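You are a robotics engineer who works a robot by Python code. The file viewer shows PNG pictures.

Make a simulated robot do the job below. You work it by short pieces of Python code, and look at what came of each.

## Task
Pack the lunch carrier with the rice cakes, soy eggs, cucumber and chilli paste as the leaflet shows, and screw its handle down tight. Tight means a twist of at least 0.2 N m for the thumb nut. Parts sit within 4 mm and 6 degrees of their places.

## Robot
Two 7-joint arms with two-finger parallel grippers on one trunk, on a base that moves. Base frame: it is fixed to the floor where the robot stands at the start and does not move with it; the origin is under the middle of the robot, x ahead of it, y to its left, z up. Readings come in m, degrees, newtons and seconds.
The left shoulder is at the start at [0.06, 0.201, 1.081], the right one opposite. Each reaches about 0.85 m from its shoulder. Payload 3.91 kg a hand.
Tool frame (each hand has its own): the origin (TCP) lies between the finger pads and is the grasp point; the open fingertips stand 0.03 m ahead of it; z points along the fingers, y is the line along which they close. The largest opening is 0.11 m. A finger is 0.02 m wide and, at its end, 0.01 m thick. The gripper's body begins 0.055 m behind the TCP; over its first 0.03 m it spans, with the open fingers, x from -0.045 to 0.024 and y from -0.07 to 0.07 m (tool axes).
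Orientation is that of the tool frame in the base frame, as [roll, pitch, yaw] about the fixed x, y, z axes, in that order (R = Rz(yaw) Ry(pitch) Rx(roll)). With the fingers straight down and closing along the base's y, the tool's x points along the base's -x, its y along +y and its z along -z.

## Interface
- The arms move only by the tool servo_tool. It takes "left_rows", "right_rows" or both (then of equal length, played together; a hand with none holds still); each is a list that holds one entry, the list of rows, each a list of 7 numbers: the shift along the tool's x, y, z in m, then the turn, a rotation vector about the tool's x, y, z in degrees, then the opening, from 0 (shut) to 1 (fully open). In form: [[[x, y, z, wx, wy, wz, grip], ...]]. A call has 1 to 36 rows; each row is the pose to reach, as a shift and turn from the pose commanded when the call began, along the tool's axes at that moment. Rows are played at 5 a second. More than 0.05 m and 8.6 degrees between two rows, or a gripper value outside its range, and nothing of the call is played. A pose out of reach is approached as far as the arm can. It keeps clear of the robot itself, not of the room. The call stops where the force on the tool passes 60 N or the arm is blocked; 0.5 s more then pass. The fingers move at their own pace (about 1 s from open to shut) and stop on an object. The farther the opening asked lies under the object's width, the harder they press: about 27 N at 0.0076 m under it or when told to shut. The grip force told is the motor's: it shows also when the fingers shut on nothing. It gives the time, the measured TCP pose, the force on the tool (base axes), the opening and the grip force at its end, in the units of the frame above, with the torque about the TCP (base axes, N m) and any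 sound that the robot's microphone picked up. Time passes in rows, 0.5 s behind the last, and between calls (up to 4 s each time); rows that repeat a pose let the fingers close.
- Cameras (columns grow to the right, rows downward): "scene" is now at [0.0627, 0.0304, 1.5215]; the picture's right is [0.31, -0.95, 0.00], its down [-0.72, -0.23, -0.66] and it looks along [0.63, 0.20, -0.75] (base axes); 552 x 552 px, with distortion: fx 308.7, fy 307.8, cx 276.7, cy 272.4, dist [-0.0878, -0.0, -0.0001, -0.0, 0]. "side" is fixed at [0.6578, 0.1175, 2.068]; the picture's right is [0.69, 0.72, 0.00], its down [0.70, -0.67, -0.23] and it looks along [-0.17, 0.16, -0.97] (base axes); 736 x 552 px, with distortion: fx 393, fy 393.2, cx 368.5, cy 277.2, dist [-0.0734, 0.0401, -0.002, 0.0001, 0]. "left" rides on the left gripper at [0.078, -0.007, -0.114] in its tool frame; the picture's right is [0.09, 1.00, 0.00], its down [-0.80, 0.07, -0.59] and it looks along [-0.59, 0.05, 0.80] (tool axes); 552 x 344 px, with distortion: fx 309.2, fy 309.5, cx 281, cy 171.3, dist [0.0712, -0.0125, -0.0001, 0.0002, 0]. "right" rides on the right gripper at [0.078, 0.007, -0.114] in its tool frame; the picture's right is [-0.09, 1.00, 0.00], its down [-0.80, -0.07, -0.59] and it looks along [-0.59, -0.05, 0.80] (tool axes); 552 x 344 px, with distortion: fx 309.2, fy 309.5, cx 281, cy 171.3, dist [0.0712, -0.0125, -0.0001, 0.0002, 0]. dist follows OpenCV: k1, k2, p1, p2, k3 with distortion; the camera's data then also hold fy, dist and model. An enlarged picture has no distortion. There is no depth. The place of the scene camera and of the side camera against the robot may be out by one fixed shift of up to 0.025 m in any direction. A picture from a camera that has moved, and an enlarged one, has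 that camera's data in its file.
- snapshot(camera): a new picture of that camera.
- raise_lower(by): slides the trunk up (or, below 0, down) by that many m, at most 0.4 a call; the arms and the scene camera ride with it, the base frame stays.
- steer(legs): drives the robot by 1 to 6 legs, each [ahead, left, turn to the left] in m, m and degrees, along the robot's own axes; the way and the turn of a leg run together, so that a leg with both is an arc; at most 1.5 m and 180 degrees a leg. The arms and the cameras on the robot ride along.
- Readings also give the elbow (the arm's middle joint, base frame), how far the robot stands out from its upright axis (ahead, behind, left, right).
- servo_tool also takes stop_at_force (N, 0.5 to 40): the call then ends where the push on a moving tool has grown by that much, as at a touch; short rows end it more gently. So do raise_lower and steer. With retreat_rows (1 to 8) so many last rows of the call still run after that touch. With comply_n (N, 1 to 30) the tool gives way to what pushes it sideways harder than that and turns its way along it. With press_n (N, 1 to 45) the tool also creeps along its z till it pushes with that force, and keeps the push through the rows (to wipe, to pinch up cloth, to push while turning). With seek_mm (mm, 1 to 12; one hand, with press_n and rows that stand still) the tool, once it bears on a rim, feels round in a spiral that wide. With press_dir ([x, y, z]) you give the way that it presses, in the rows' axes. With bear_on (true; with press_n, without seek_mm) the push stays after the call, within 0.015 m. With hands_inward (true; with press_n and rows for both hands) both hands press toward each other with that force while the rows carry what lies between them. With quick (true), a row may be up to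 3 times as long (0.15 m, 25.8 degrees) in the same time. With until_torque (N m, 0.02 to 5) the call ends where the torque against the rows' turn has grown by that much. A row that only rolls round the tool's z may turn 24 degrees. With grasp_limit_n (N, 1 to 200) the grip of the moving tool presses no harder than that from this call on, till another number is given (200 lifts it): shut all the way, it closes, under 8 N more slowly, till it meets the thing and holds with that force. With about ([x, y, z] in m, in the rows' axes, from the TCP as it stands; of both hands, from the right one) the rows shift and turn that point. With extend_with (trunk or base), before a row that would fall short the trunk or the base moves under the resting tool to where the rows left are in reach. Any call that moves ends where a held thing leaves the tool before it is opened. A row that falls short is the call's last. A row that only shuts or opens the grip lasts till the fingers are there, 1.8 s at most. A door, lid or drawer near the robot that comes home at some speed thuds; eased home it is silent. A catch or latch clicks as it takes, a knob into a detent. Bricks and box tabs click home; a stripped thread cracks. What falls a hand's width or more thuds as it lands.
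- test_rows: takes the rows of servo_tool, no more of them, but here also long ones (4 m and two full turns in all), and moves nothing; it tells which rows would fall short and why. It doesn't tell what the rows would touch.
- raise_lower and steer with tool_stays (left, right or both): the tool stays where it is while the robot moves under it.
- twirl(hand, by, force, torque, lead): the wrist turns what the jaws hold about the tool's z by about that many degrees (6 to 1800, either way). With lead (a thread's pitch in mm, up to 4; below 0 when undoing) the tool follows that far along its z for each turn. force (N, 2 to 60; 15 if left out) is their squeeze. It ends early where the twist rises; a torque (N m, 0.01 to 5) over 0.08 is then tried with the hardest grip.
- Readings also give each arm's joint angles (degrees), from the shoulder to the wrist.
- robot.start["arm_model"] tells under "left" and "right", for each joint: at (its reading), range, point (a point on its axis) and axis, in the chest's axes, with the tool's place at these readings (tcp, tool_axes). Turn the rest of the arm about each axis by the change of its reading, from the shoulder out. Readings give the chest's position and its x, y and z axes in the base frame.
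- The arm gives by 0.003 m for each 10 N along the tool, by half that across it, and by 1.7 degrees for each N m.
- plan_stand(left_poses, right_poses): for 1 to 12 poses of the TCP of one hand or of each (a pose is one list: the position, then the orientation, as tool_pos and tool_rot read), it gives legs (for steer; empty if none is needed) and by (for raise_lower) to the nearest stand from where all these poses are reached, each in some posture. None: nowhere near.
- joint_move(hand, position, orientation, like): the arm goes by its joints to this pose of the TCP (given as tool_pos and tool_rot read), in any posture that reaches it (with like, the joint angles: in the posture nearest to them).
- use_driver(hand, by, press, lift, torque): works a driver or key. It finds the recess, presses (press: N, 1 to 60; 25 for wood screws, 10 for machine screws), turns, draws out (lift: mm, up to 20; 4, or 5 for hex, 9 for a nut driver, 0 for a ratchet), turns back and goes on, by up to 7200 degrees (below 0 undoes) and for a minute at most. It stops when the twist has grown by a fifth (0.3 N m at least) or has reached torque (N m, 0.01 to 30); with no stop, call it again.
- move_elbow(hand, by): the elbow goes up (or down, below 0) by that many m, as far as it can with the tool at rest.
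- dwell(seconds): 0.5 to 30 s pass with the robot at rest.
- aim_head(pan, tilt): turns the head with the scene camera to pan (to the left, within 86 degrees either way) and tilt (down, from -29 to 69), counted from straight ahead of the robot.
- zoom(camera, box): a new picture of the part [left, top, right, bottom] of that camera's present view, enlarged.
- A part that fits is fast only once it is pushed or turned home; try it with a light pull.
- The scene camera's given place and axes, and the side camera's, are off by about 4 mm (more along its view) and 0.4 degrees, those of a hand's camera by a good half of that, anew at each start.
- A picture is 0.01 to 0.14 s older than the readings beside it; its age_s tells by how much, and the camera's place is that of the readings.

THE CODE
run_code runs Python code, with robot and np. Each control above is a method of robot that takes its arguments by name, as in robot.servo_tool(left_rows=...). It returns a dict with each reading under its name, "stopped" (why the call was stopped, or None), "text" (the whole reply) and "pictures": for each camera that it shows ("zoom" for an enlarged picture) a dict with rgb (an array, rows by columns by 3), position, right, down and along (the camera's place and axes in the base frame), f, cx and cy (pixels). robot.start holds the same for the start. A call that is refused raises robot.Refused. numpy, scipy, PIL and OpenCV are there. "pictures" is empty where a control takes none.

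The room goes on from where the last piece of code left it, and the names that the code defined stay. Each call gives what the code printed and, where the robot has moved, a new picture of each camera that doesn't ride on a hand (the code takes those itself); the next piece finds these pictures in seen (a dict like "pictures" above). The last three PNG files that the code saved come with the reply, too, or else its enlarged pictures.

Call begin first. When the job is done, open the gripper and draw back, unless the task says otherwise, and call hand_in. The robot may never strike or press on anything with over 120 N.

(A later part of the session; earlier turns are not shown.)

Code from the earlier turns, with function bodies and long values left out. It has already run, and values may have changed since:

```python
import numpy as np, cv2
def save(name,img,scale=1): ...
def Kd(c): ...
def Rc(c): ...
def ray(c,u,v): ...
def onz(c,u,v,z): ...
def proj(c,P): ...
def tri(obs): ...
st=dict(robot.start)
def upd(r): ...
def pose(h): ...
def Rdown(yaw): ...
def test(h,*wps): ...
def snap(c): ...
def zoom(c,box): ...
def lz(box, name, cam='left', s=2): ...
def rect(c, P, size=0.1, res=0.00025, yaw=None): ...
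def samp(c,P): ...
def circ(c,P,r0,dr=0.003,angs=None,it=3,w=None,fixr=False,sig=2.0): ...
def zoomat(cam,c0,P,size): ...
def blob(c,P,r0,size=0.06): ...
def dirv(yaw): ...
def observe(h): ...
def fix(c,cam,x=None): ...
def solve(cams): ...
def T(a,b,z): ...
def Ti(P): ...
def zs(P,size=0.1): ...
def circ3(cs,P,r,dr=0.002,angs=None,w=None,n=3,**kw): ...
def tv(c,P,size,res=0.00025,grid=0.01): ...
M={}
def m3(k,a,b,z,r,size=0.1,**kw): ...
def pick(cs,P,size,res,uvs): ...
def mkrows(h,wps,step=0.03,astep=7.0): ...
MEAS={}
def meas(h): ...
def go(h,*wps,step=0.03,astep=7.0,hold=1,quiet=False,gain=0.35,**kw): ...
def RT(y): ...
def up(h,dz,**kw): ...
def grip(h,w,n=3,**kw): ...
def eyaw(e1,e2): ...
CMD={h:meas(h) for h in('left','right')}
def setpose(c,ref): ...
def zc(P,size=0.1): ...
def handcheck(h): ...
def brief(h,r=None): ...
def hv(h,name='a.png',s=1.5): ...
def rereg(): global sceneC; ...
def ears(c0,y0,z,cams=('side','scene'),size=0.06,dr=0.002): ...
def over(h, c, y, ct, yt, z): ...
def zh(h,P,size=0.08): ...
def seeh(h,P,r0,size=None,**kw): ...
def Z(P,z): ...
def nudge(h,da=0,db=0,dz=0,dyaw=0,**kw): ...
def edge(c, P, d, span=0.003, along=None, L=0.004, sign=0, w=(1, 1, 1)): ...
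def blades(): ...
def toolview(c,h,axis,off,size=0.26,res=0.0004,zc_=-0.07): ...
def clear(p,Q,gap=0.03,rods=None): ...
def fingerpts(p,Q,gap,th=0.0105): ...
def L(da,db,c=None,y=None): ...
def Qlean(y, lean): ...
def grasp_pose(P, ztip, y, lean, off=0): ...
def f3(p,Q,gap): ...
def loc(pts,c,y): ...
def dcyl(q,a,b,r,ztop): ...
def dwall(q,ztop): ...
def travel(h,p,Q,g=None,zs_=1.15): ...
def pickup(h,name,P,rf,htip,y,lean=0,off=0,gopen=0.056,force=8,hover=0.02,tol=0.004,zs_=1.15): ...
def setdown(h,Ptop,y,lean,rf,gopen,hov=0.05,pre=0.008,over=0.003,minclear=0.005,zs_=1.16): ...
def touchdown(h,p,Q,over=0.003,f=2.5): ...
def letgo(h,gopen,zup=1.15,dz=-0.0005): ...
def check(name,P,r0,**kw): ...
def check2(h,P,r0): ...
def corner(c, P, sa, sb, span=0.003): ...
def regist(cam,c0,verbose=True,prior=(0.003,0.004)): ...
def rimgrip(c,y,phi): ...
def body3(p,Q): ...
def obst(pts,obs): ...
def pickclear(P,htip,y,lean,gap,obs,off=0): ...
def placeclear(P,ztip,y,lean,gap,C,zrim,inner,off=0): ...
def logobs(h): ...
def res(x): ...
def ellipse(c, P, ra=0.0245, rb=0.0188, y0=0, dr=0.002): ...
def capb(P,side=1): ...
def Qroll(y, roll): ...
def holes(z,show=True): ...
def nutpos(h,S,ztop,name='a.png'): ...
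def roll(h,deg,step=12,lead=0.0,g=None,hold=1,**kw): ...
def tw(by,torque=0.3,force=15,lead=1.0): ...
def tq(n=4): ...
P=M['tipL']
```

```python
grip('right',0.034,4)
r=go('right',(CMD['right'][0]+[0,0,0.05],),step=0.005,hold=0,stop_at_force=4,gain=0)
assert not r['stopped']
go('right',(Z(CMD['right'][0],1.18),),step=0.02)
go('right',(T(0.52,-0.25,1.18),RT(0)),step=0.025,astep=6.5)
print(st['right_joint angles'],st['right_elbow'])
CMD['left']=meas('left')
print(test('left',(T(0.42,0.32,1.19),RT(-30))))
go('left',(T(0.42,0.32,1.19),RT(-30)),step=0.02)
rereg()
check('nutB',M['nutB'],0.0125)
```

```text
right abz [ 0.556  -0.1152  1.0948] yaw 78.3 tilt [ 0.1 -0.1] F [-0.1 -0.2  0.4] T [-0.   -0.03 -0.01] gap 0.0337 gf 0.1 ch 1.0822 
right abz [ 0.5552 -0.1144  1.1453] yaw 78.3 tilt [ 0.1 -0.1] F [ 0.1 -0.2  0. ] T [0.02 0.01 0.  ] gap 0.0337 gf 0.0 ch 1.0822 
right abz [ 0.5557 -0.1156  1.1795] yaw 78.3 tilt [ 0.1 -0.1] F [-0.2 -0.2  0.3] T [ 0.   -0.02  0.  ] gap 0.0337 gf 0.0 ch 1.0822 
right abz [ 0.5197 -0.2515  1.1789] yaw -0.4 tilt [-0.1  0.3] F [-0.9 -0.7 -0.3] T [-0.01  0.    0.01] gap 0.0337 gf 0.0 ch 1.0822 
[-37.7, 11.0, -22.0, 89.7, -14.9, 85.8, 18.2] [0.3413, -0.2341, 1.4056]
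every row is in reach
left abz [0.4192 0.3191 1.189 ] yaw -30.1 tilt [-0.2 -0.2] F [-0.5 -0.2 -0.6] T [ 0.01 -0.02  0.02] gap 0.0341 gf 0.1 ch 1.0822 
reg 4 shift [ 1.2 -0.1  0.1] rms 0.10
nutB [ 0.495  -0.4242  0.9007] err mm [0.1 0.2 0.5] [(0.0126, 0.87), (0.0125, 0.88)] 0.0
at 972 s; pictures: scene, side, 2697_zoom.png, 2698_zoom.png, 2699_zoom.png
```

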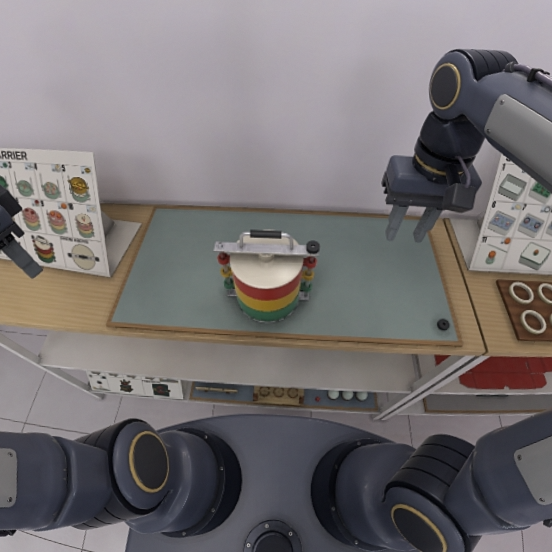

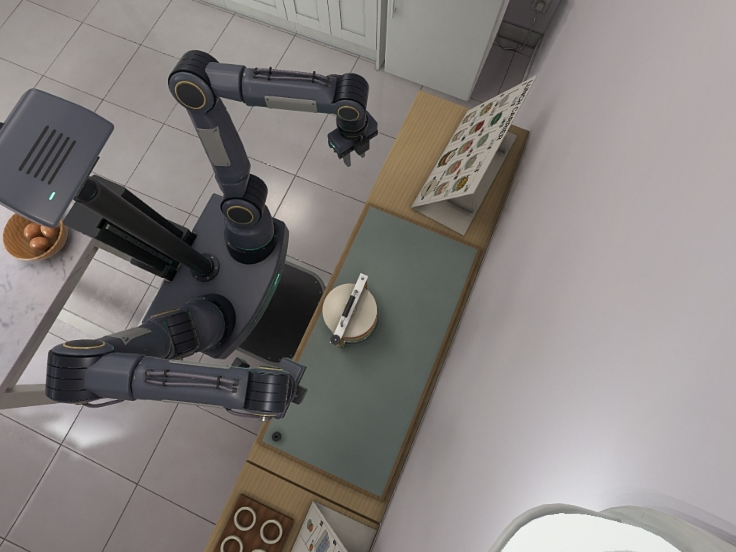

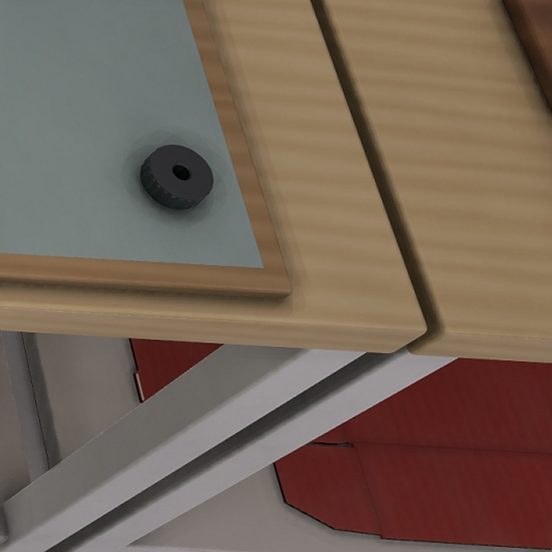

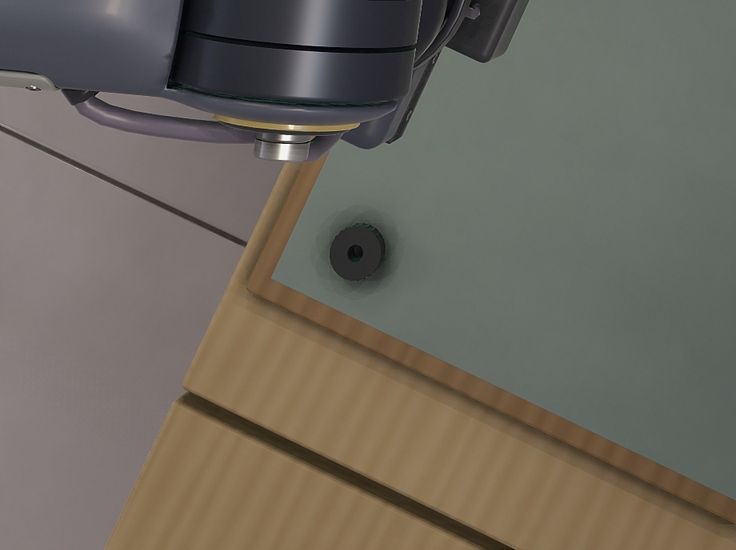

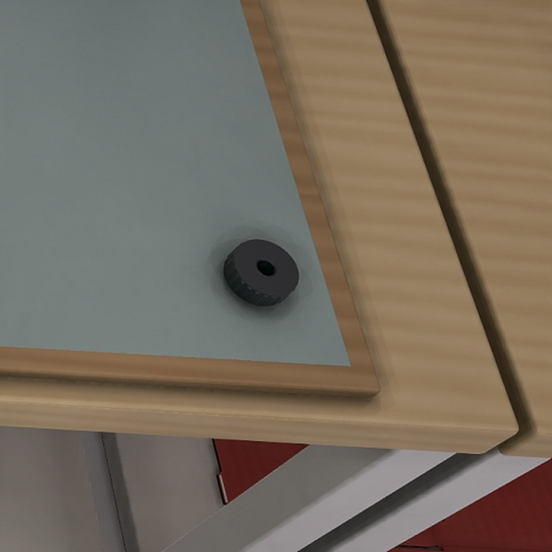

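```python
check('nutA top',Z(M['tipR'],1.0735),0.0125)
P=M['tipL']; cs=[zc(P,0.06),zs(P,0.06)]
save('c.png',np.hstack([tv(c,P,0.03,0.00006,0.001*5) for c in cs]))
pickup('right','nutB',M['nutB'],0.0125,0.0025,0,0,0,gopen=0.038,force=20,hover=0.025,zs_=1.16)
```

```text
nutA top [ 0.5554 -0.1154  1.0736] err mm [ 0.4 -0.5  0.1] [(0.0129, 0.93), (0.0125, 0.92)] 0.22
rod clearance (0.2516, 'body')
right abz [ 0.4949 -0.4234  0.9557] yaw 0.1 tilt [0.2 0. ] F [-0.2 -0.1  0. ] T [-0.03 -0.02 -0.01] gap 0.0374 gf 0.0 ch 1.0824 
  hand sees [ 0.4935 -0.4253  0.9002] d [-1.4 -0.9] r 0.0127 q 0.92
right abz [ 0.4947 -0.4242  0.9206] yaw -0.3 tilt [ 0.2 -0.1] F [ 0.7 -0.2 -0.2] T [ 0.03 -0.    0.03] gap 0.0374 gf 0.0 ch 1.0824 
  hand sees [ 0.4928 -0.4258  0.9002] d [-2.1 -1.4] r 0.0126 q 0.89
right abz [ 0.495  -0.4235  0.9215] yaw -0.3 tilt [ 0.3 -0.2] F [ 0.2 -0.   1. ] T [-0.03  0.   -0.01] gap 0.0233 gf 15.5 ch 1.0824 
right abz [ 0.4941 -0.4233  0.9511] yaw -0.2 tilt [ 0.3 -0.2] F [0.  0.2 0.6] T [-0.01  0.04 -0.04] gap 0.0233 gf 15.7 ch 1.0824 
  hand sees [ 0.495  -0.4239  0.9302] d [0.1 0.5] r 0.0127 q 0.79
  in hand [ 0.0006 -0.0002  0.0208] ideal [-0.     -0.      0.0208]
at 984 s; pictures: scene, side, c.png, a.png
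```

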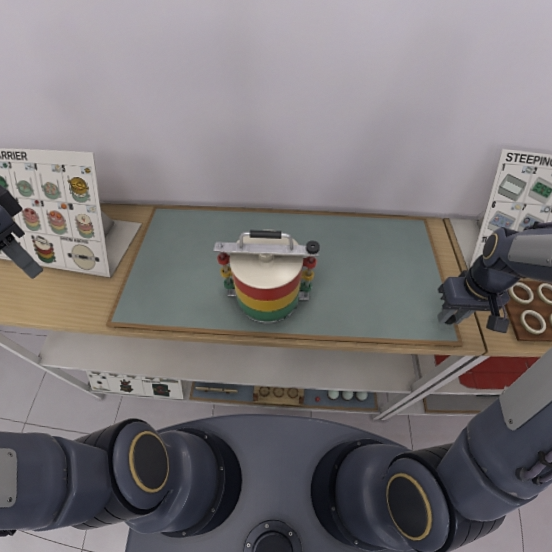

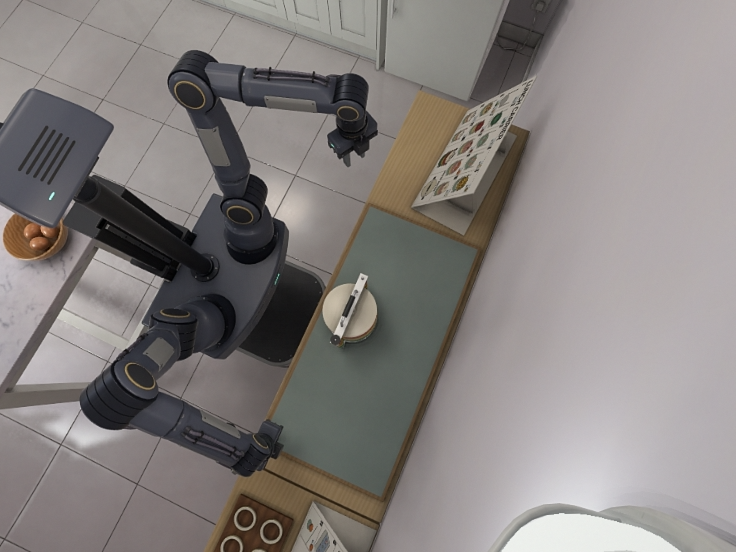

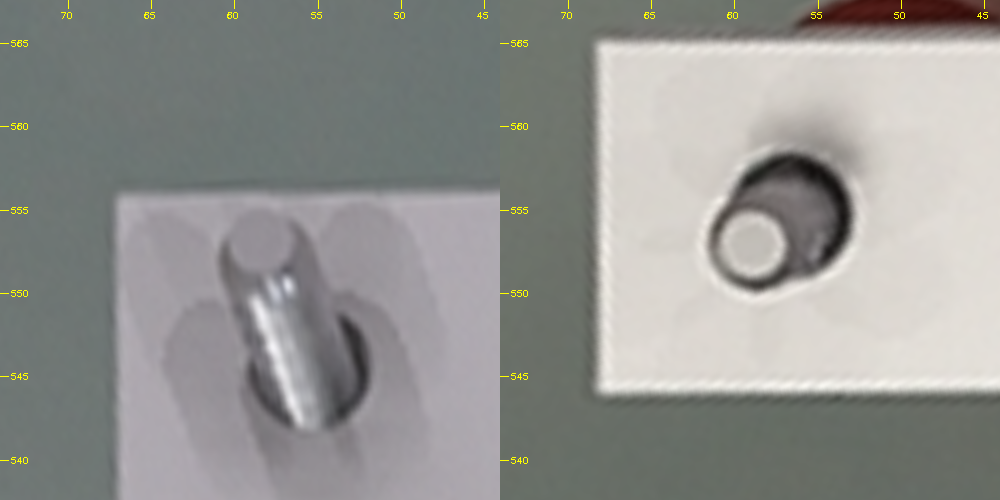

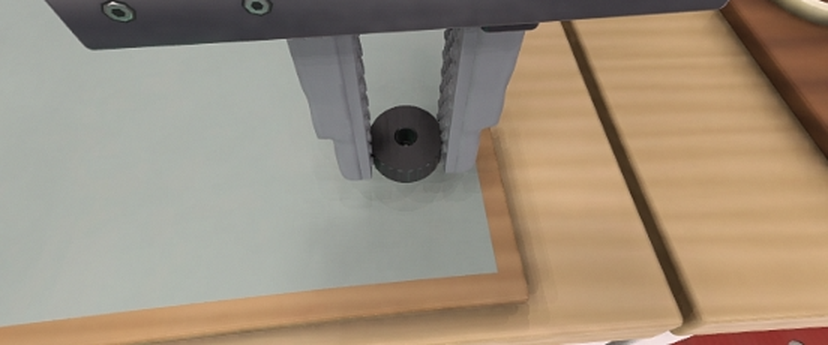

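```python
M['tipL']=T(0.5529,0.0587,1.0713); S=M['tipL']
go('right',(Z(CMD['right'][0],1.18),),step=0.025)
print(test('right',(T(0.53,-0.15,1.18),RT(60)),(Z(S,1.18),RT(90)),(Z(S,1.18),RT(178)),(Z(S,1.095),RT(178))))
go('right',(T(0.53,-0.15,1.18),RT(60)),(Z(S,1.18),RT(90)),step=0.022,astep=6.5)
print(st['right_joint angles'],st['right_elbow'],st.get("right joints allow a turn about the tool's z of"))
```

```text
right abz [ 0.4955 -0.424   1.1797] yaw -0.3 tilt [ 0.3 -0.2] F [-0.5  0.4 -0.5] T [-0.02 -0.01 -0.03] gap 0.0233 gf 15.7 ch 1.0824 
every row is in reach
right abz [0.5535 0.0571 1.1813] yaw 89.8 tilt [0.  0.4] F [ 0.4 -1.  -0.5] T [-0.02 -0.04  0.01] gap 0.0233 gf 15.6 ch 1.0809 
[-49.0, 48.1, -4.6, 51.1, -10.3, 94.9, -43.9] [0.3727, -0.0253, 1.3562] [240.0, -140.0]
at 992 s; pictures: scene, side
```

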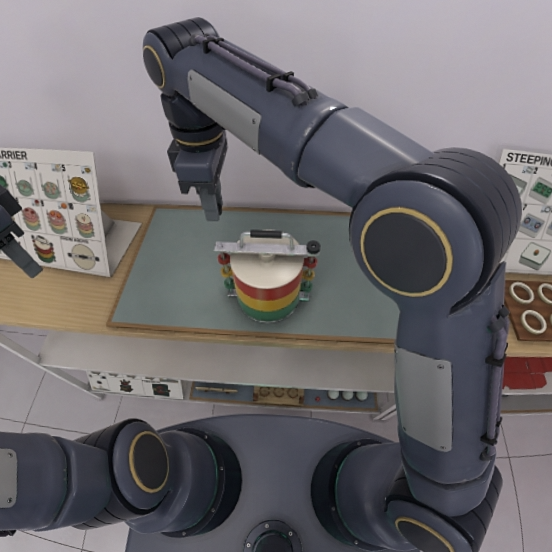

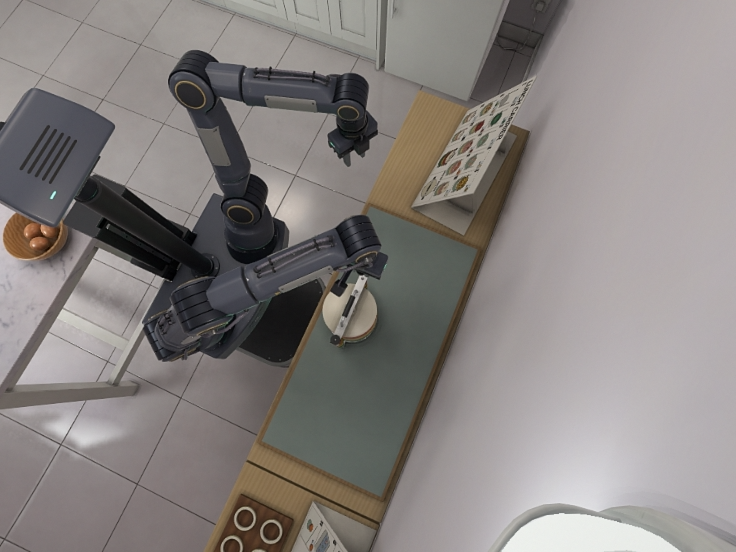

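```python
go('right',(Z(S,1.18),RT(184)),astep=6.5)
r=go('right',(Z(S,1.1075),RT(184)),step=0.008,stop_at_force=4,hold=2)
print(st['right_joint angles'],st['right_elbow'])
rereg()
nutpos('right',S,CMD['right'][0][2]-0.0208)
```

```text
right abz [0.5539 0.0584 1.1826] yaw -175.6 tilt [-0.4 -0. ] F [-0.6  0.4 -0.6] T [ 0.02 -0.04 -0.02] gap 0.0233 gf 15.5 ch 1.0809 
right abz [0.5529 0.0574 1.1094] yaw -176.4 tilt [-0.1 -0.1] F [ 0.1 -0.2 -0.2] T [ 0.02 -0.01 -0.01] gap 0.0233 gf 16.2 ch 1.0813 
[-39.5, 49.3, 11.8, 63.2, -22.3, 84.4, -129.9] [0.4168, -0.0312, 1.3431]
reg 2 shift [-0.5 -0.3  0.5] rms 0.00
   scene hole [ 0.29 -1.02] 3.9 0.83 outer [ 0.04 -1.14] 12.61 0.74
   hand hole [ 0.6  -0.97] 3.98 1.0 outer [ 0.75 -0.96] 12.64 0.77
   3D [ 0.48 -0.97 -0.21] z 1.0872
at 999 s; pictures: scene, side, a.png
```

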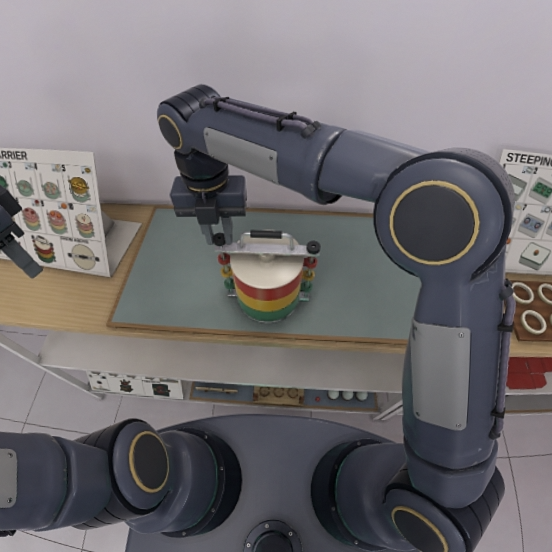

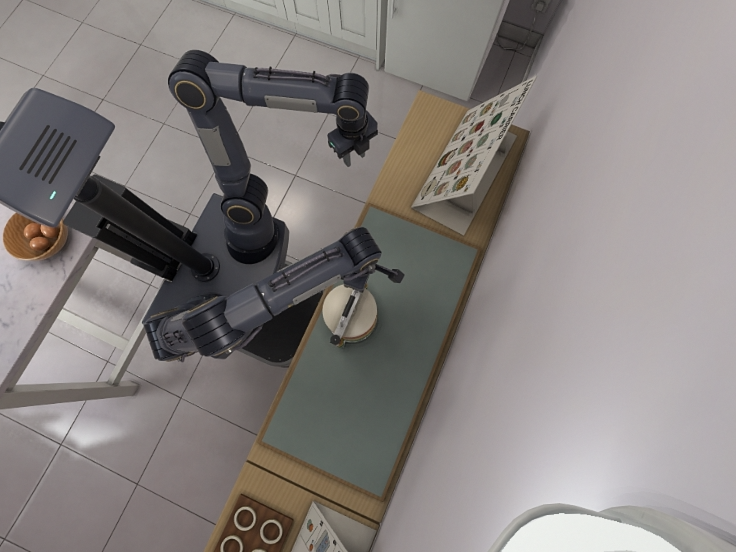

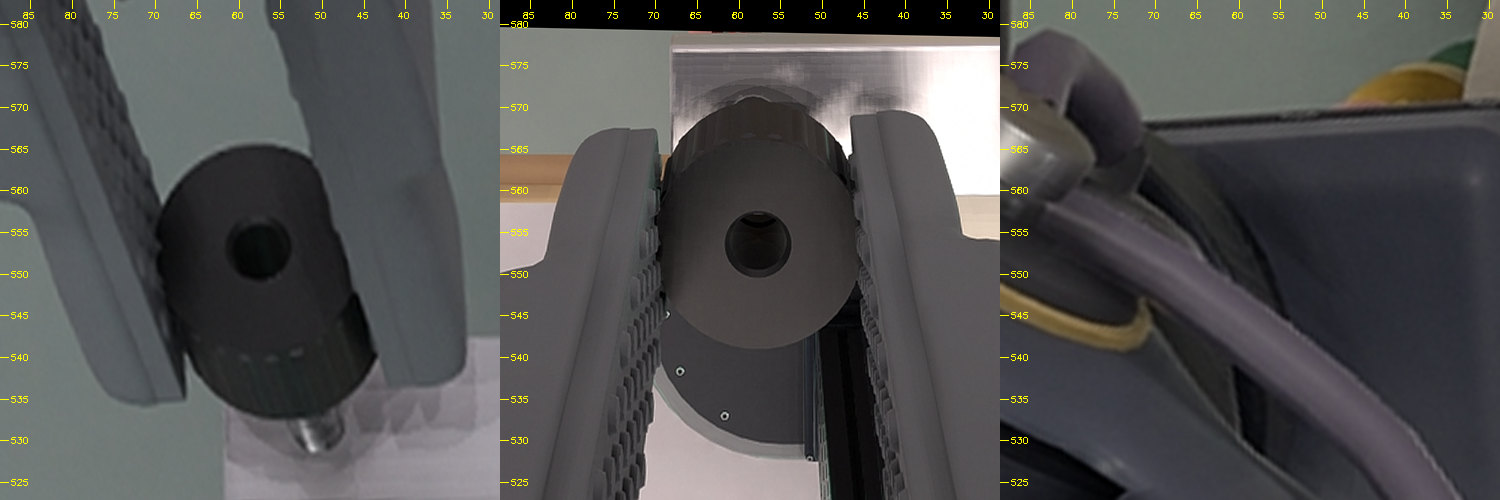

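```python
nudge('right',da=-0.0001,db=0.0009,dz=-0.003,stop_at_force=3,hold=2)
nutpos('right',S,MEAS['right'][0][2]-0.0215)
```

```text
right abz [0.5521 0.0594 1.1064] yaw -176.2 tilt [ 0.  -0.1] F [ 0.3 -0.2  0.4] T [-0.   -0.01  0.  ] gap 0.0233 gf 16.0 ch 1.0813 
   scene hole [-0.55 -0.2 ] 3.4 0.82 outer [-0.15  0.02] 12.48 0.79
   hand hole [-0.87  0.59] 3.98 1.0 outer [-0.81  0.61] 12.58 0.76
   3D [-0.69  0.19  0.12] z 1.0851
at 1000 s; pictures: scene, side, a.png
```

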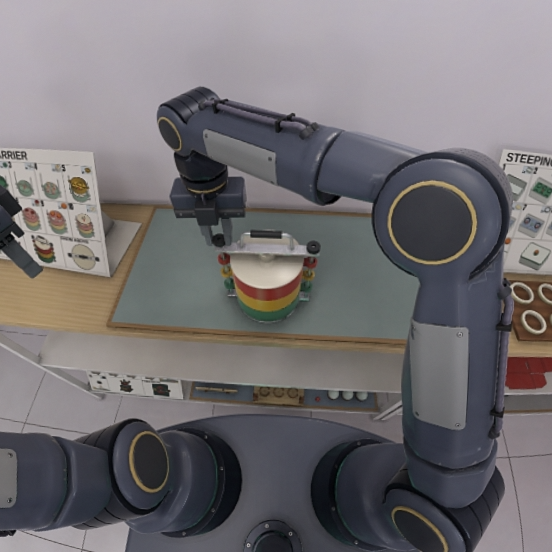

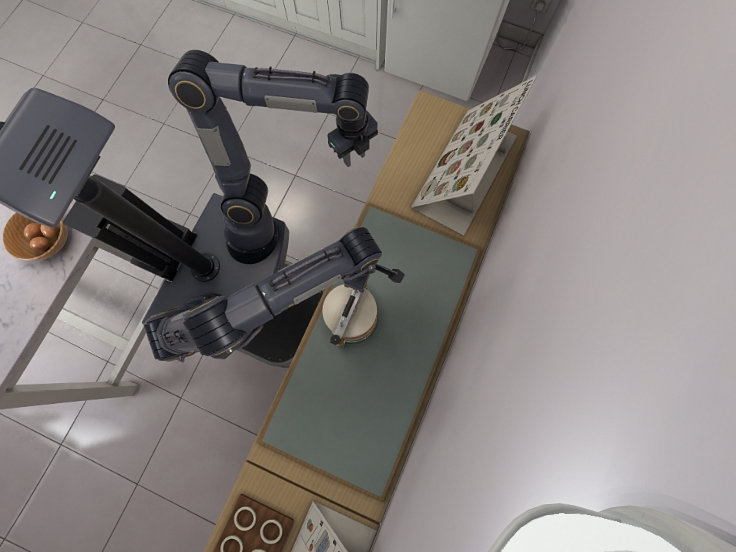

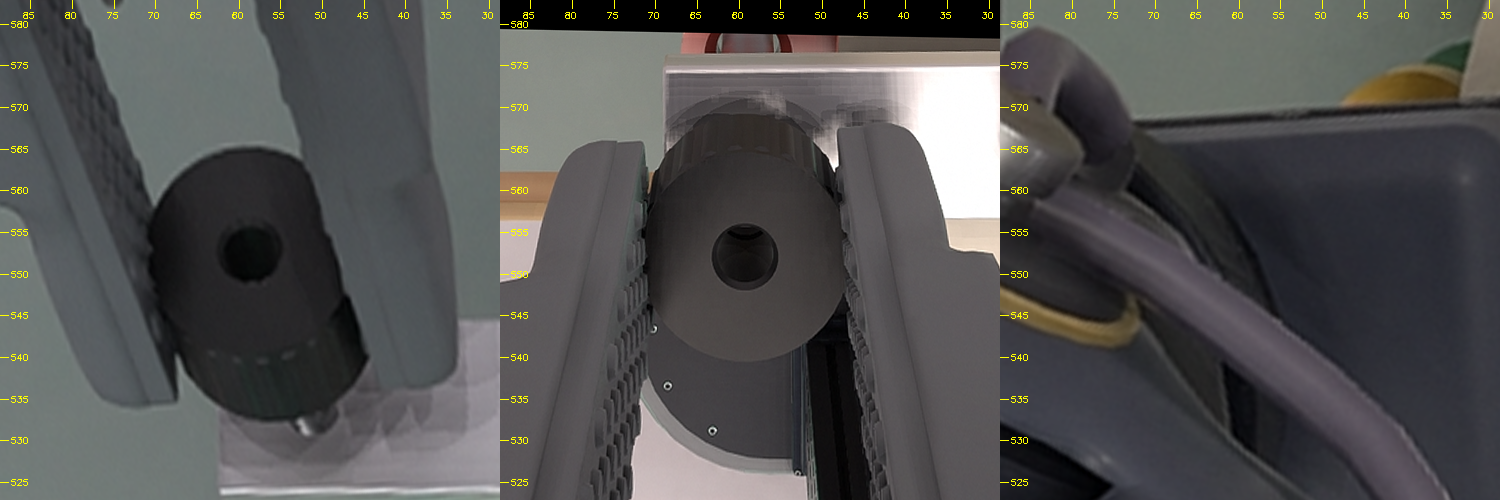

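```python
nudge('right',da=0.0003,dz=-0.012,step=0.001,stop_at_force=3)
print(tq(2))
nutpos('right',S,MEAS['right'][0][2]-0.0215)
```

```text
right abz [0.5538 0.0595 1.0987] yaw -176.2 tilt [ 0.  -0.1] F [-0.1 -1.  -0.1] T [ 0.05 -0.03  0.  ] gap 0.0233 gf 16.3 ch 1.0813 STOP stopped in row 9 (right hand): the force on the tool changed by as much as was asked; the commanded pose now lies on the row's line, as far along as the tool got
(array([ 0.025, -0.005, -0.005]), array([ 1.6,  0. , -0.7]))
   scene hole [-0.15 -0.56] 3.5 0.91 outer [ 0.01 -0.38] 12.67 0.78
   hand hole [1.33 0.74] 3.96 0.96 outer [1.49 0.76] 12.57 0.8
   3D [ 0.78  0.27 -1.15] z 1.0761
at 1004 s; pictures: scene, side, a.png
```

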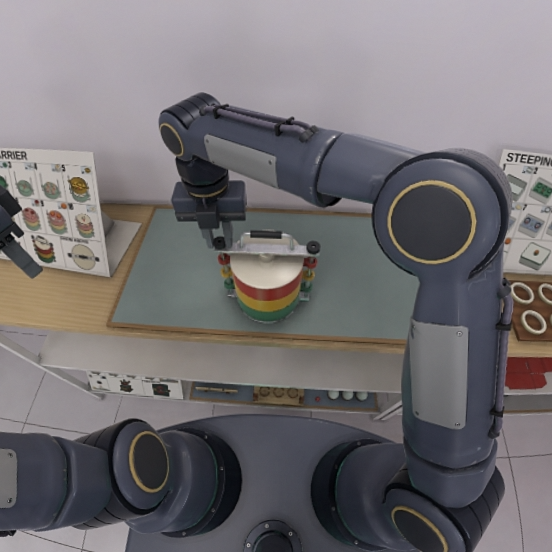

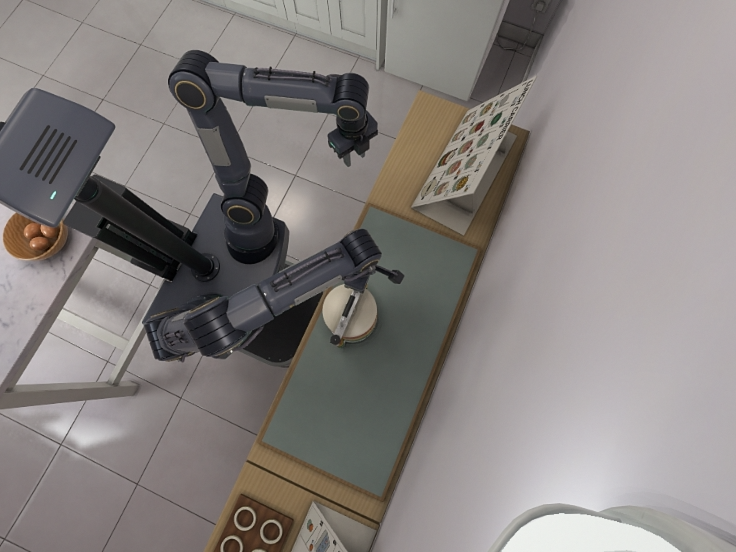

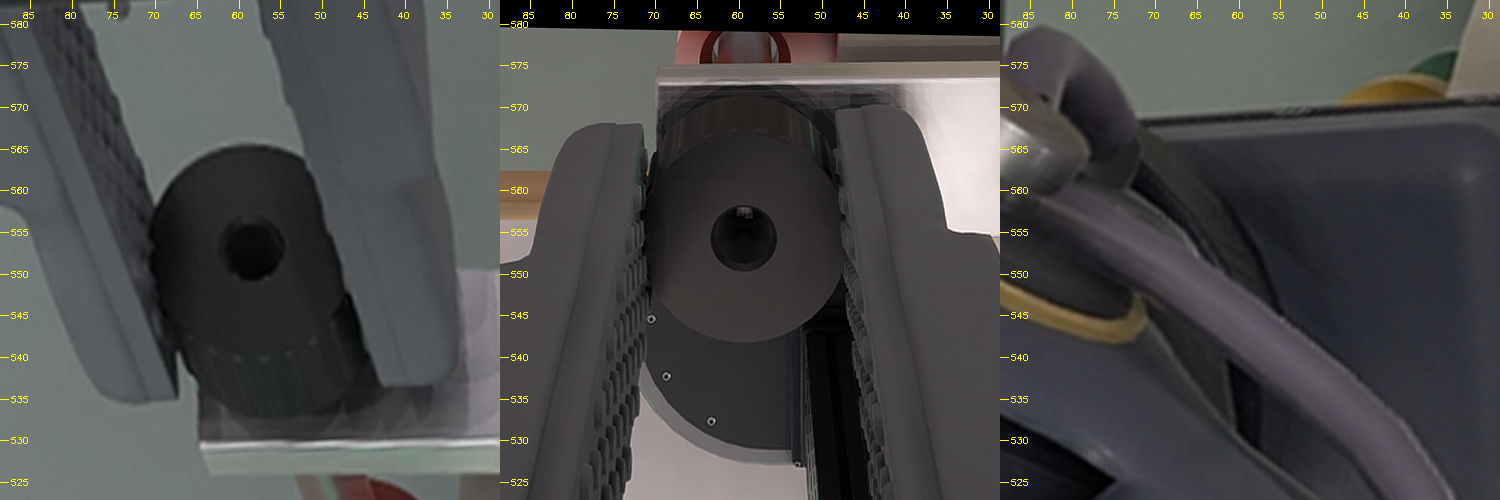

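```python
r=roll('right',120,step=10,press_n=3,until_torque=0.15)
if not r['stopped']:
    r=roll('right',160,step=12,press_n=3,until_torque=0.15)
print(tq(2), st['right_joint angles'],st['right_elbow'],st.get("right joints allow a turn about the tool's z of"))
hv('right')
```

```text
right abz [0.5537 0.0596 1.0986] yaw 63.9 tilt [-0.1 -0. ] F [-1.5 -1.1  2.8] T [ 0.04 -0.02  0.02] gap 0.0233 gf 15.4 ch 1.0813 
right abz [0.5533 0.0603 1.0973] yaw -96.4 tilt [-0.1 -0.1] F [ 0.7 -0.9  2.8] T [ 0.04 -0.01  0.  ] gap 0.0233 gf 16.2 ch 1.0813 
(array([-0.009, -0.034, -0.05 ]), array([-0.5, -0.1,  2.4])) [-66.6, 56.5, -44.7, 64.2, 19.6, 82.2, 125.2] [0.295, 0.0263, 1.3476] [60.0, -330.0]
at 1011 s; pictures: scene, side, a.png
```

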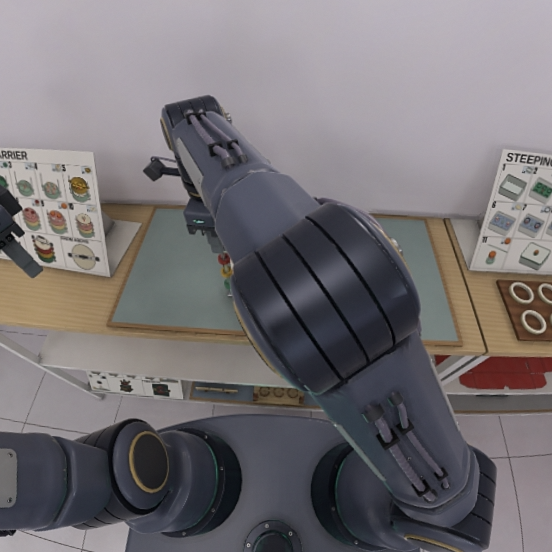

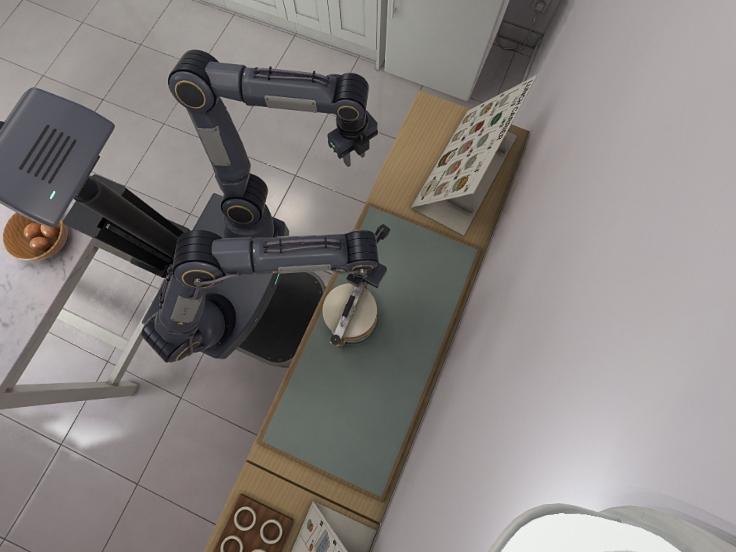

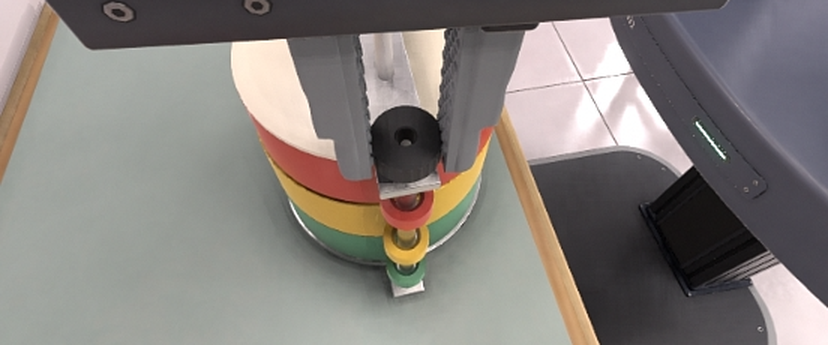

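```python
r=robot.zoom(camera='right',box=[150,40,350,200]); save('a.png',r['pictures']['zoom']['rgb'],2)
r=robot.zoom(camera='right',box=[170,90,270,170]); save('b.png',r['pictures']['zoom']['rgb'],2)
```

```text
at 1011 s; pictures: a.png, b.png
```

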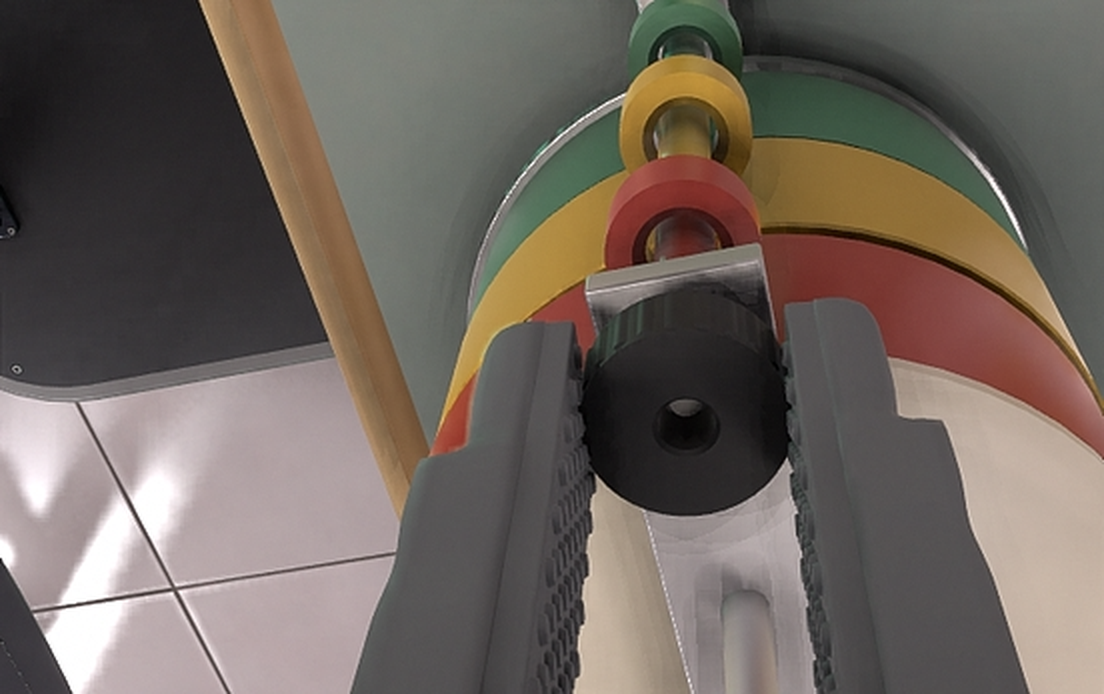

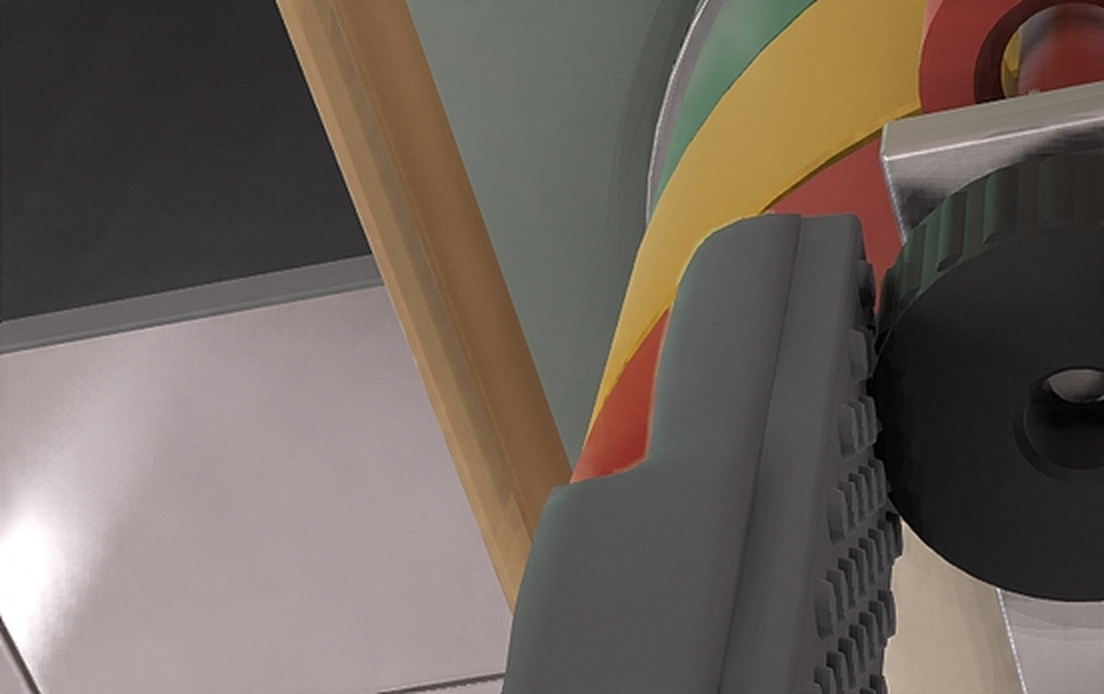

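```python
for k,v in M.items():
    try: print(k,Ti(v))
    except Exception as e: print(k,v)
```

```text
green [ 0.7445 -0.1863  0.9348]
yellow [0.7553 0.0272 0.9335]
red [0.7338 0.2259 0.9333]
gE1 [ 0.7533 -0.0999  0.9302]
gE2 [ 0.7353 -0.273   0.9301]
yE1 [0.7556 0.1143 0.9299]
yE2 [ 0.755  -0.0598  0.93  ]
rE1 [0.821  0.2259 0.9296]
rE2 [0.6469 0.226  0.9297]
frame [ 0.5541 -0.0279  0.8945]
hH1 [0.6598 0.1353 0.8926]
hH2 [ 0.6592 -0.0386  0.8927]
lid [ 0.7549 -0.3696  0.8941]
tipL [0.5529 0.0587 1.0713]
shL [0.5526 0.0589 1.056 ]
tipR [ 0.555  -0.1149  1.0713]
shR [ 0.555  -0.1149  1.056 ]
nutA [ 0.4728 -0.2279  0.9001]
nutB [ 0.4949 -0.4244  0.9002]
capB [ 0.5452 -0.4091  0.8973]
capA [0.4874 0.1772 0.8972]
knob [ 0.7549 -0.3697  0.9129]
post [ 0.5746 -0.2345  0.9241]
yrim [ 0.5543 -0.0271  0.9858]
rrim [ 0.5534 -0.0279  1.0321]
ringL [0.5532 0.0041 0.9966]
ringR [ 0.5539 -0.0599  0.9965]
lidS [ 0.5531 -0.0274  1.0357]
knobS [ 0.553  -0.0273  1.0548]
at 1011 s; pictures: none, as the robot has not moved
```

```python
nudge('right',dz=0.0005,quiet=True)
grip('right',0.033,4)
go('right',(T(0.5531,0.0590,1.0992),RT(-96.4)),gain=0,step=0.003)
r=roll('right',-226,step=12,until_torque=0.15)
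print(st['right_joint angles'],st['right_elbow'])
P=Z(S,1.0765); c=zh('right',P,0.05); P1,r_,e,fr=circ(c,blob(c,P,0.0037,0.016),0.0037,0.001); print('nut vs stud',Ti(P1-P),'nut vs TCP',Ti(P1-MEAS['right'][0]))
if not r['stopped']: r=tw(720)
hv('right')
```

```text
right abz [0.5534 0.0584 1.097 ] yaw -96.1 tilt [-0.1 -0.2] F [0.5 0.7 0.6] T [0.01 0.01 0.03] gap 0.0334 gf 0.1 ch 1.0813 
right abz [0.5538 0.0576 1.0985] yaw -96.1 tilt [-0.1 -0.2] F [ 0.8  0.6 -0.5] T [ 0.05  0.01 -0.01] gap 0.0334 gf 0.1 ch 1.0813 
right abz [0.5528 0.0578 1.0982] yaw 130.1 tilt [0.2 0.1] F [ 0.4  0.1 -0.7] T [0.02 0.02 0.02] gap 0.0334 gf 0.0 ch 1.0811 
[-41.9, 49.0, 6.5, 65.0, -18.8, 81.5, -78.0] [0.4042, -0.0309, 1.352]
nut vs stud [0.0016 0.0002 0.    ] nut vs TCP [ 0.0017  0.0011 -0.0217]
time_s: 1057.9 ['fingers rolled: 720.0', 'strokes: 5'] stopped None
right abz [0.5529 0.059  1.0973] yaw -50.3 tilt [ 0.1 -0.3] F [ 0.1 -0.3 -0.2] T [-0.   -0.03  0.02] gap 0.0373 gf 0.2 ch 1.0811 
[-56.4, 51.1, -21.7, 64.2, 1.3, 80.2, 90.3] [0.3438, -0.0026, 1.3582]
at 1058 s; pictures: scene, side, a.png
```

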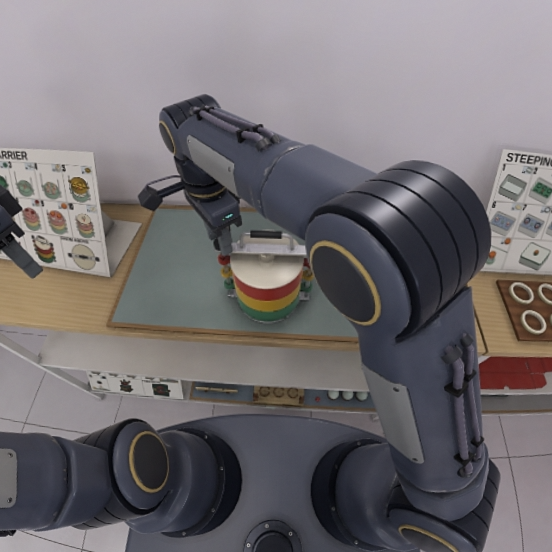

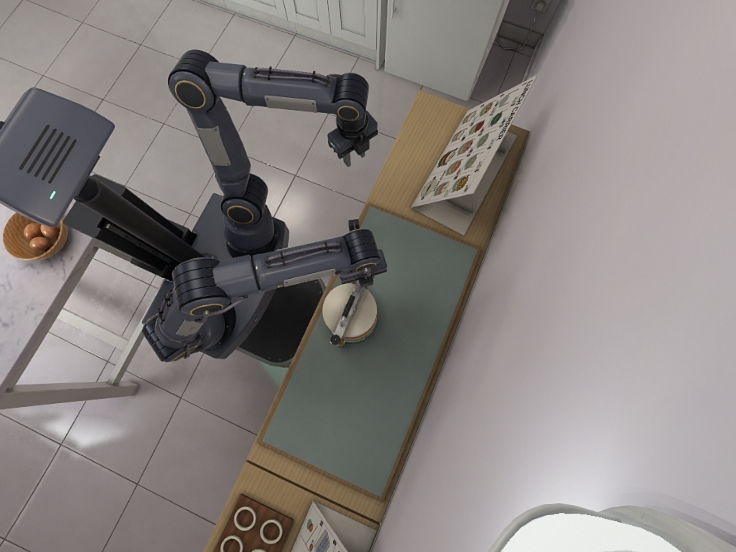

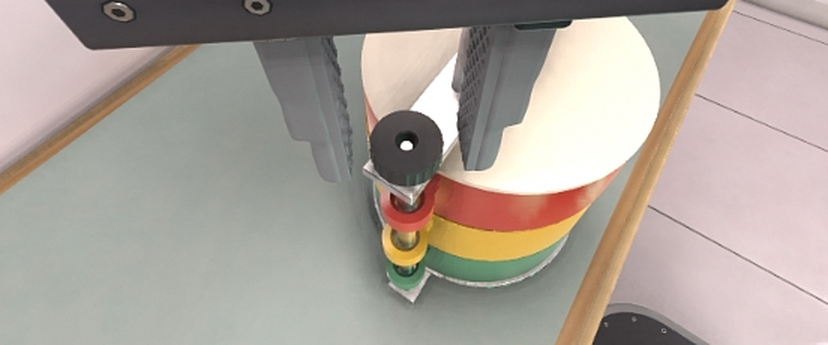

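```python
grip('right',0.033,2)
go('right',(T(0.5531,0.0590,1.0965),RT(-50.3)),gain=0,step=0.003,quiet=True)
r=roll('right',-180,step=12,until_torque=0.15)
if not r['stopped']: r=tw(720,torque=0.08)
hv('right')
```

```text
right abz [0.5522 0.0601 1.0974] yaw -50.3 tilt [ 0.4 -0.5] F [-0.   0.  -0.2] T [-0.04  0.03 -0.02] gap 0.0333 gf 0.0 ch 1.0811 
right abz [0.5536 0.0609 1.0975] yaw 129.9 tilt [-0.1 -0.3] F [-0.2  0.2  0.5] T [0. 0. 0.] gap 0.0333 gf 0.1 ch 1.0811 
time_s: 1089.5 ['fingers rolled: 400.0', 'strokes: 4', 'stopped: the twist at the wrist rose to the torque asked for'] stopped the twist at the wrist rose to the torque asked for
right abz [0.5539 0.0598 1.0948] yaw -37.6 tilt [-0.5  0. ] F [-0.3  0.1 -0.3] T [-0.    0.04  0.  ] gap 0.0372 gf 0.1 ch 1.0811 STOP the twist at the wrist rose to the torque asked for
[-53.2, 50.5, -15.8, 64.1, -2.7, 80.4, 79.9] [0.3577, -0.0095, 1.3573]
at 1090 s; pictures: scene, side, a.png
```

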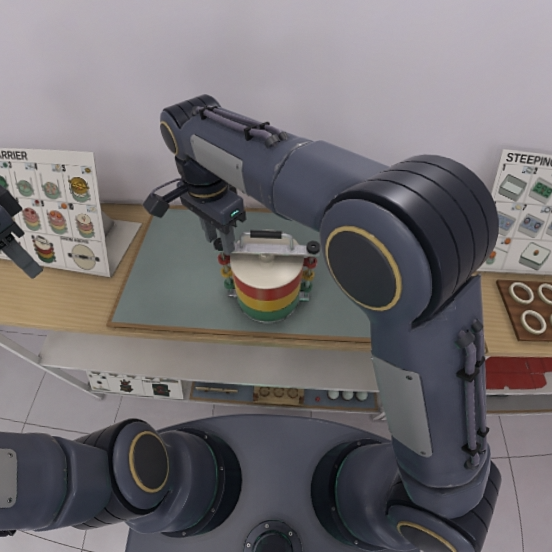

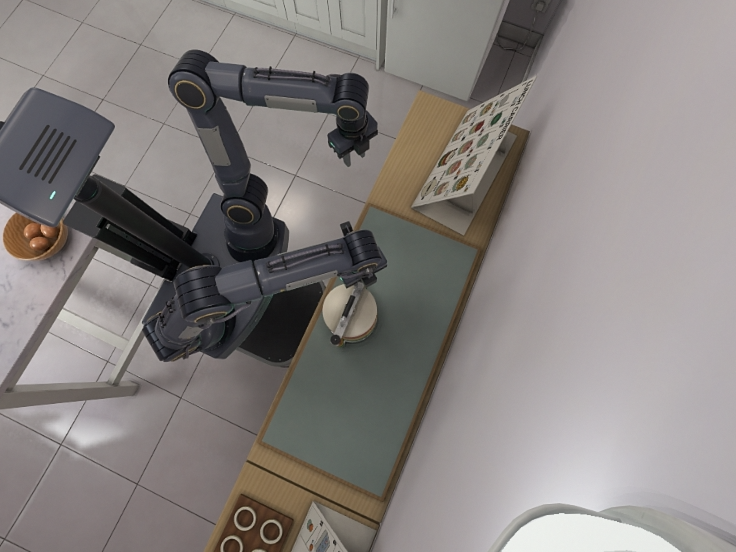

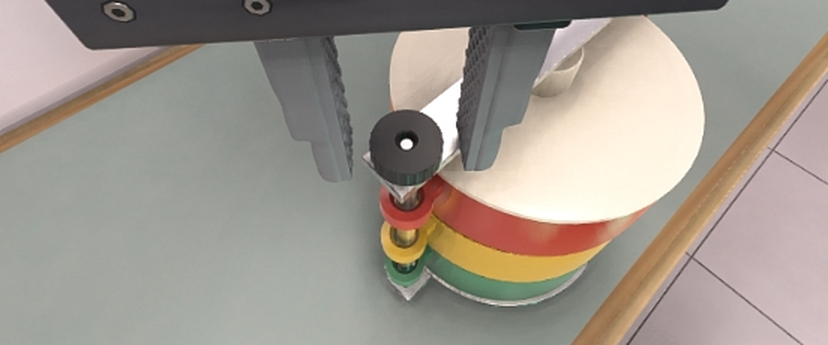

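```python
grip('right',0.033,2,quiet=True)
r=roll('right',-150,step=12,until_torque=0.15)
y0=112
go('right',(T(0.5531,0.0592,1.0952),RT(y0)),gain=0,step=0.003)
def farnut(P):
    c=zs(P,0.07); P1,r_,e,fr=circ(c,blob(c,P,0.0125,0.05),0.0125,0.0015); return np.round(Ti(P1-P)[:2]*1000,1),round(fr,2)
def farnut2(P):
    c=zc(P,0.07); P1,r_,e,fr=circ(c,P,0.0125,0.003); return np.round(Ti(P1-P)[:2]*1000,1),round(fr,2)
NA=T(0.5554,-0.1154,1.0736)
print('free',tq(),farnut(NA))
grip('right',0,6,grasp_limit_n=45)
print('gripped',tq(),farnut(NA))
for k in range(8):
    r=roll('right',5,step=1.25,hold=1,until_torque=0.25); t,f=tq(2); fn=farnut(NA); print('   ',t,f,fn)
    if max(t[2],r['right_torque'][2])>0.25 or np.abs(fn[0]).max()>3 or r['stopped']: break
```

```text
right abz [0.5525 0.059  1.0963] yaw 112.4 tilt [-0.3 -0.3] F [-0.7  0.9 -0.3] T [ 0.01 -0.02 -0.02] gap 0.0333 gf 0.0 ch 1.0811 
right abz [0.5542 0.0587 1.0944] yaw 111.8 tilt [0.2 0.2] F [-0.3 -0.4  0. ] T [ 0.02 -0.01 -0.01] gap 0.0333 gf 0.1 ch 1.0811 
free (array([-0.011, -0.014,  0.008]), array([-0.1,  0. ,  0.1])) (array([0.1, 0.6]), 0.9)
right abz [0.5538 0.0587 1.0947] yaw 111.9 tilt [-0.2 -0.1] F [-1.8 -0.7  0.2] T [-0.03  0.05 -0.03] gap 0.0234 gf 27.0 ch 1.0811 
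gripped (array([-0.045,  0.087,  0.018]), array([-2.2, -1. ,  0.3])) (array([0.1, 0.7]), 0.9)
right abz [0.5534 0.0584 1.0943] yaw 107.2 tilt [-0.1  0.2] F [-0.3 -0.2  0.6] T [0.04 0.01 0.11] gap 0.0234 gf 26.9 ch 1.0811 
    [ 0.034 -0.009  0.01 ] [-1.3 -0.2  0.1] (array([0. , 0.7]), 0.9)
right abz [0.5538 0.0588 1.0951] yaw 102.0 tilt [-0.   0.2] F [-1.2 -3.4  0.2] T [ 0.01 -0.09  0.09] gap 0.0234 gf 26.9 ch 1.0811 
    [-0.044 -0.128  0.08 ] [-1.3 -2.6  0. ] (array([-0. ,  0.8]), 0.92)
right abz [0.5532 0.0588 1.0952] yaw 97.1 tilt [-0.1  0.2] F [-3.6 -0.1  0.1] T [-0.15 -0.05  0.1 ] gap 0.0234 gf 27.0 ch 1.0811 
    [-0.082 -0.052  0.075] [-3.3 -0.9  0.4] (array([-0.1,  0.8]), 0.96)
right abz [0.554  0.0588 1.0948] yaw 92.1 tilt [-0.   0.1] F [-0.  -0.3  2. ] T [-0.03 -0.06  0.1 ] gap 0.0234 gf 26.4 ch 1.0811 
    [ 0.015 -0.028  0.015] [-0.3 -0.6  2.3] (array([-0.2,  0.9]), 0.88)
right abz [0.5541 0.0585 1.0945] yaw 87.4 tilt [-0.1  0.2] F [-1.3  1.2  0.1] T [ 0.03 -0.    0.11] gap 0.0234 gf 27.1 ch 1.0811 
    [ 0.028 -0.012  0.055] [-1.1 -0.  -0.2] (array([-0.2,  0.8]), 0.9)
right abz [0.554  0.0591 1.0946] yaw 82.2 tilt [0.  0.1] F [-1.3 -2.  -0.3] T [-0.09 -0.14  0.09] gap 0.0234 gf 27.3 ch 1.0811 
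    [ 0.003 -0.083  0.06 ] [-0.8 -0.7  0.1] (array([-0.2,  0.9]), 0.9)
right abz [0.5534 0.0593 1.0946] yaw 77.1 tilt [-0.  -0.1] F [-1.2 -2.6 -0.2] T [-0.19 -0.09  0.13] gap 0.023 gf 27.1 ch 1.0811 
    [-0.201 -0.154  0.085] [-0.9 -3.  -0.1] (array([-0.2,  0.9]), 0.9)
right abz [0.5539 0.0589 1.0944] yaw 72.0 tilt [0.1 0.1] F [-0.6 -2.8  0. ] T [-0.02 -0.03  0.13] gap 0.0233 gf 27.0 ch 1.0811 
    [-0.121 -0.106  0.06 ] [-1.4 -1.9 -0.3] (array([-0.3,  1. ]), 0.9)
at 1117 s; pictures: scene, side, 2841_zoom.png, 2846_zoom.png, 2851_zoom.png
```

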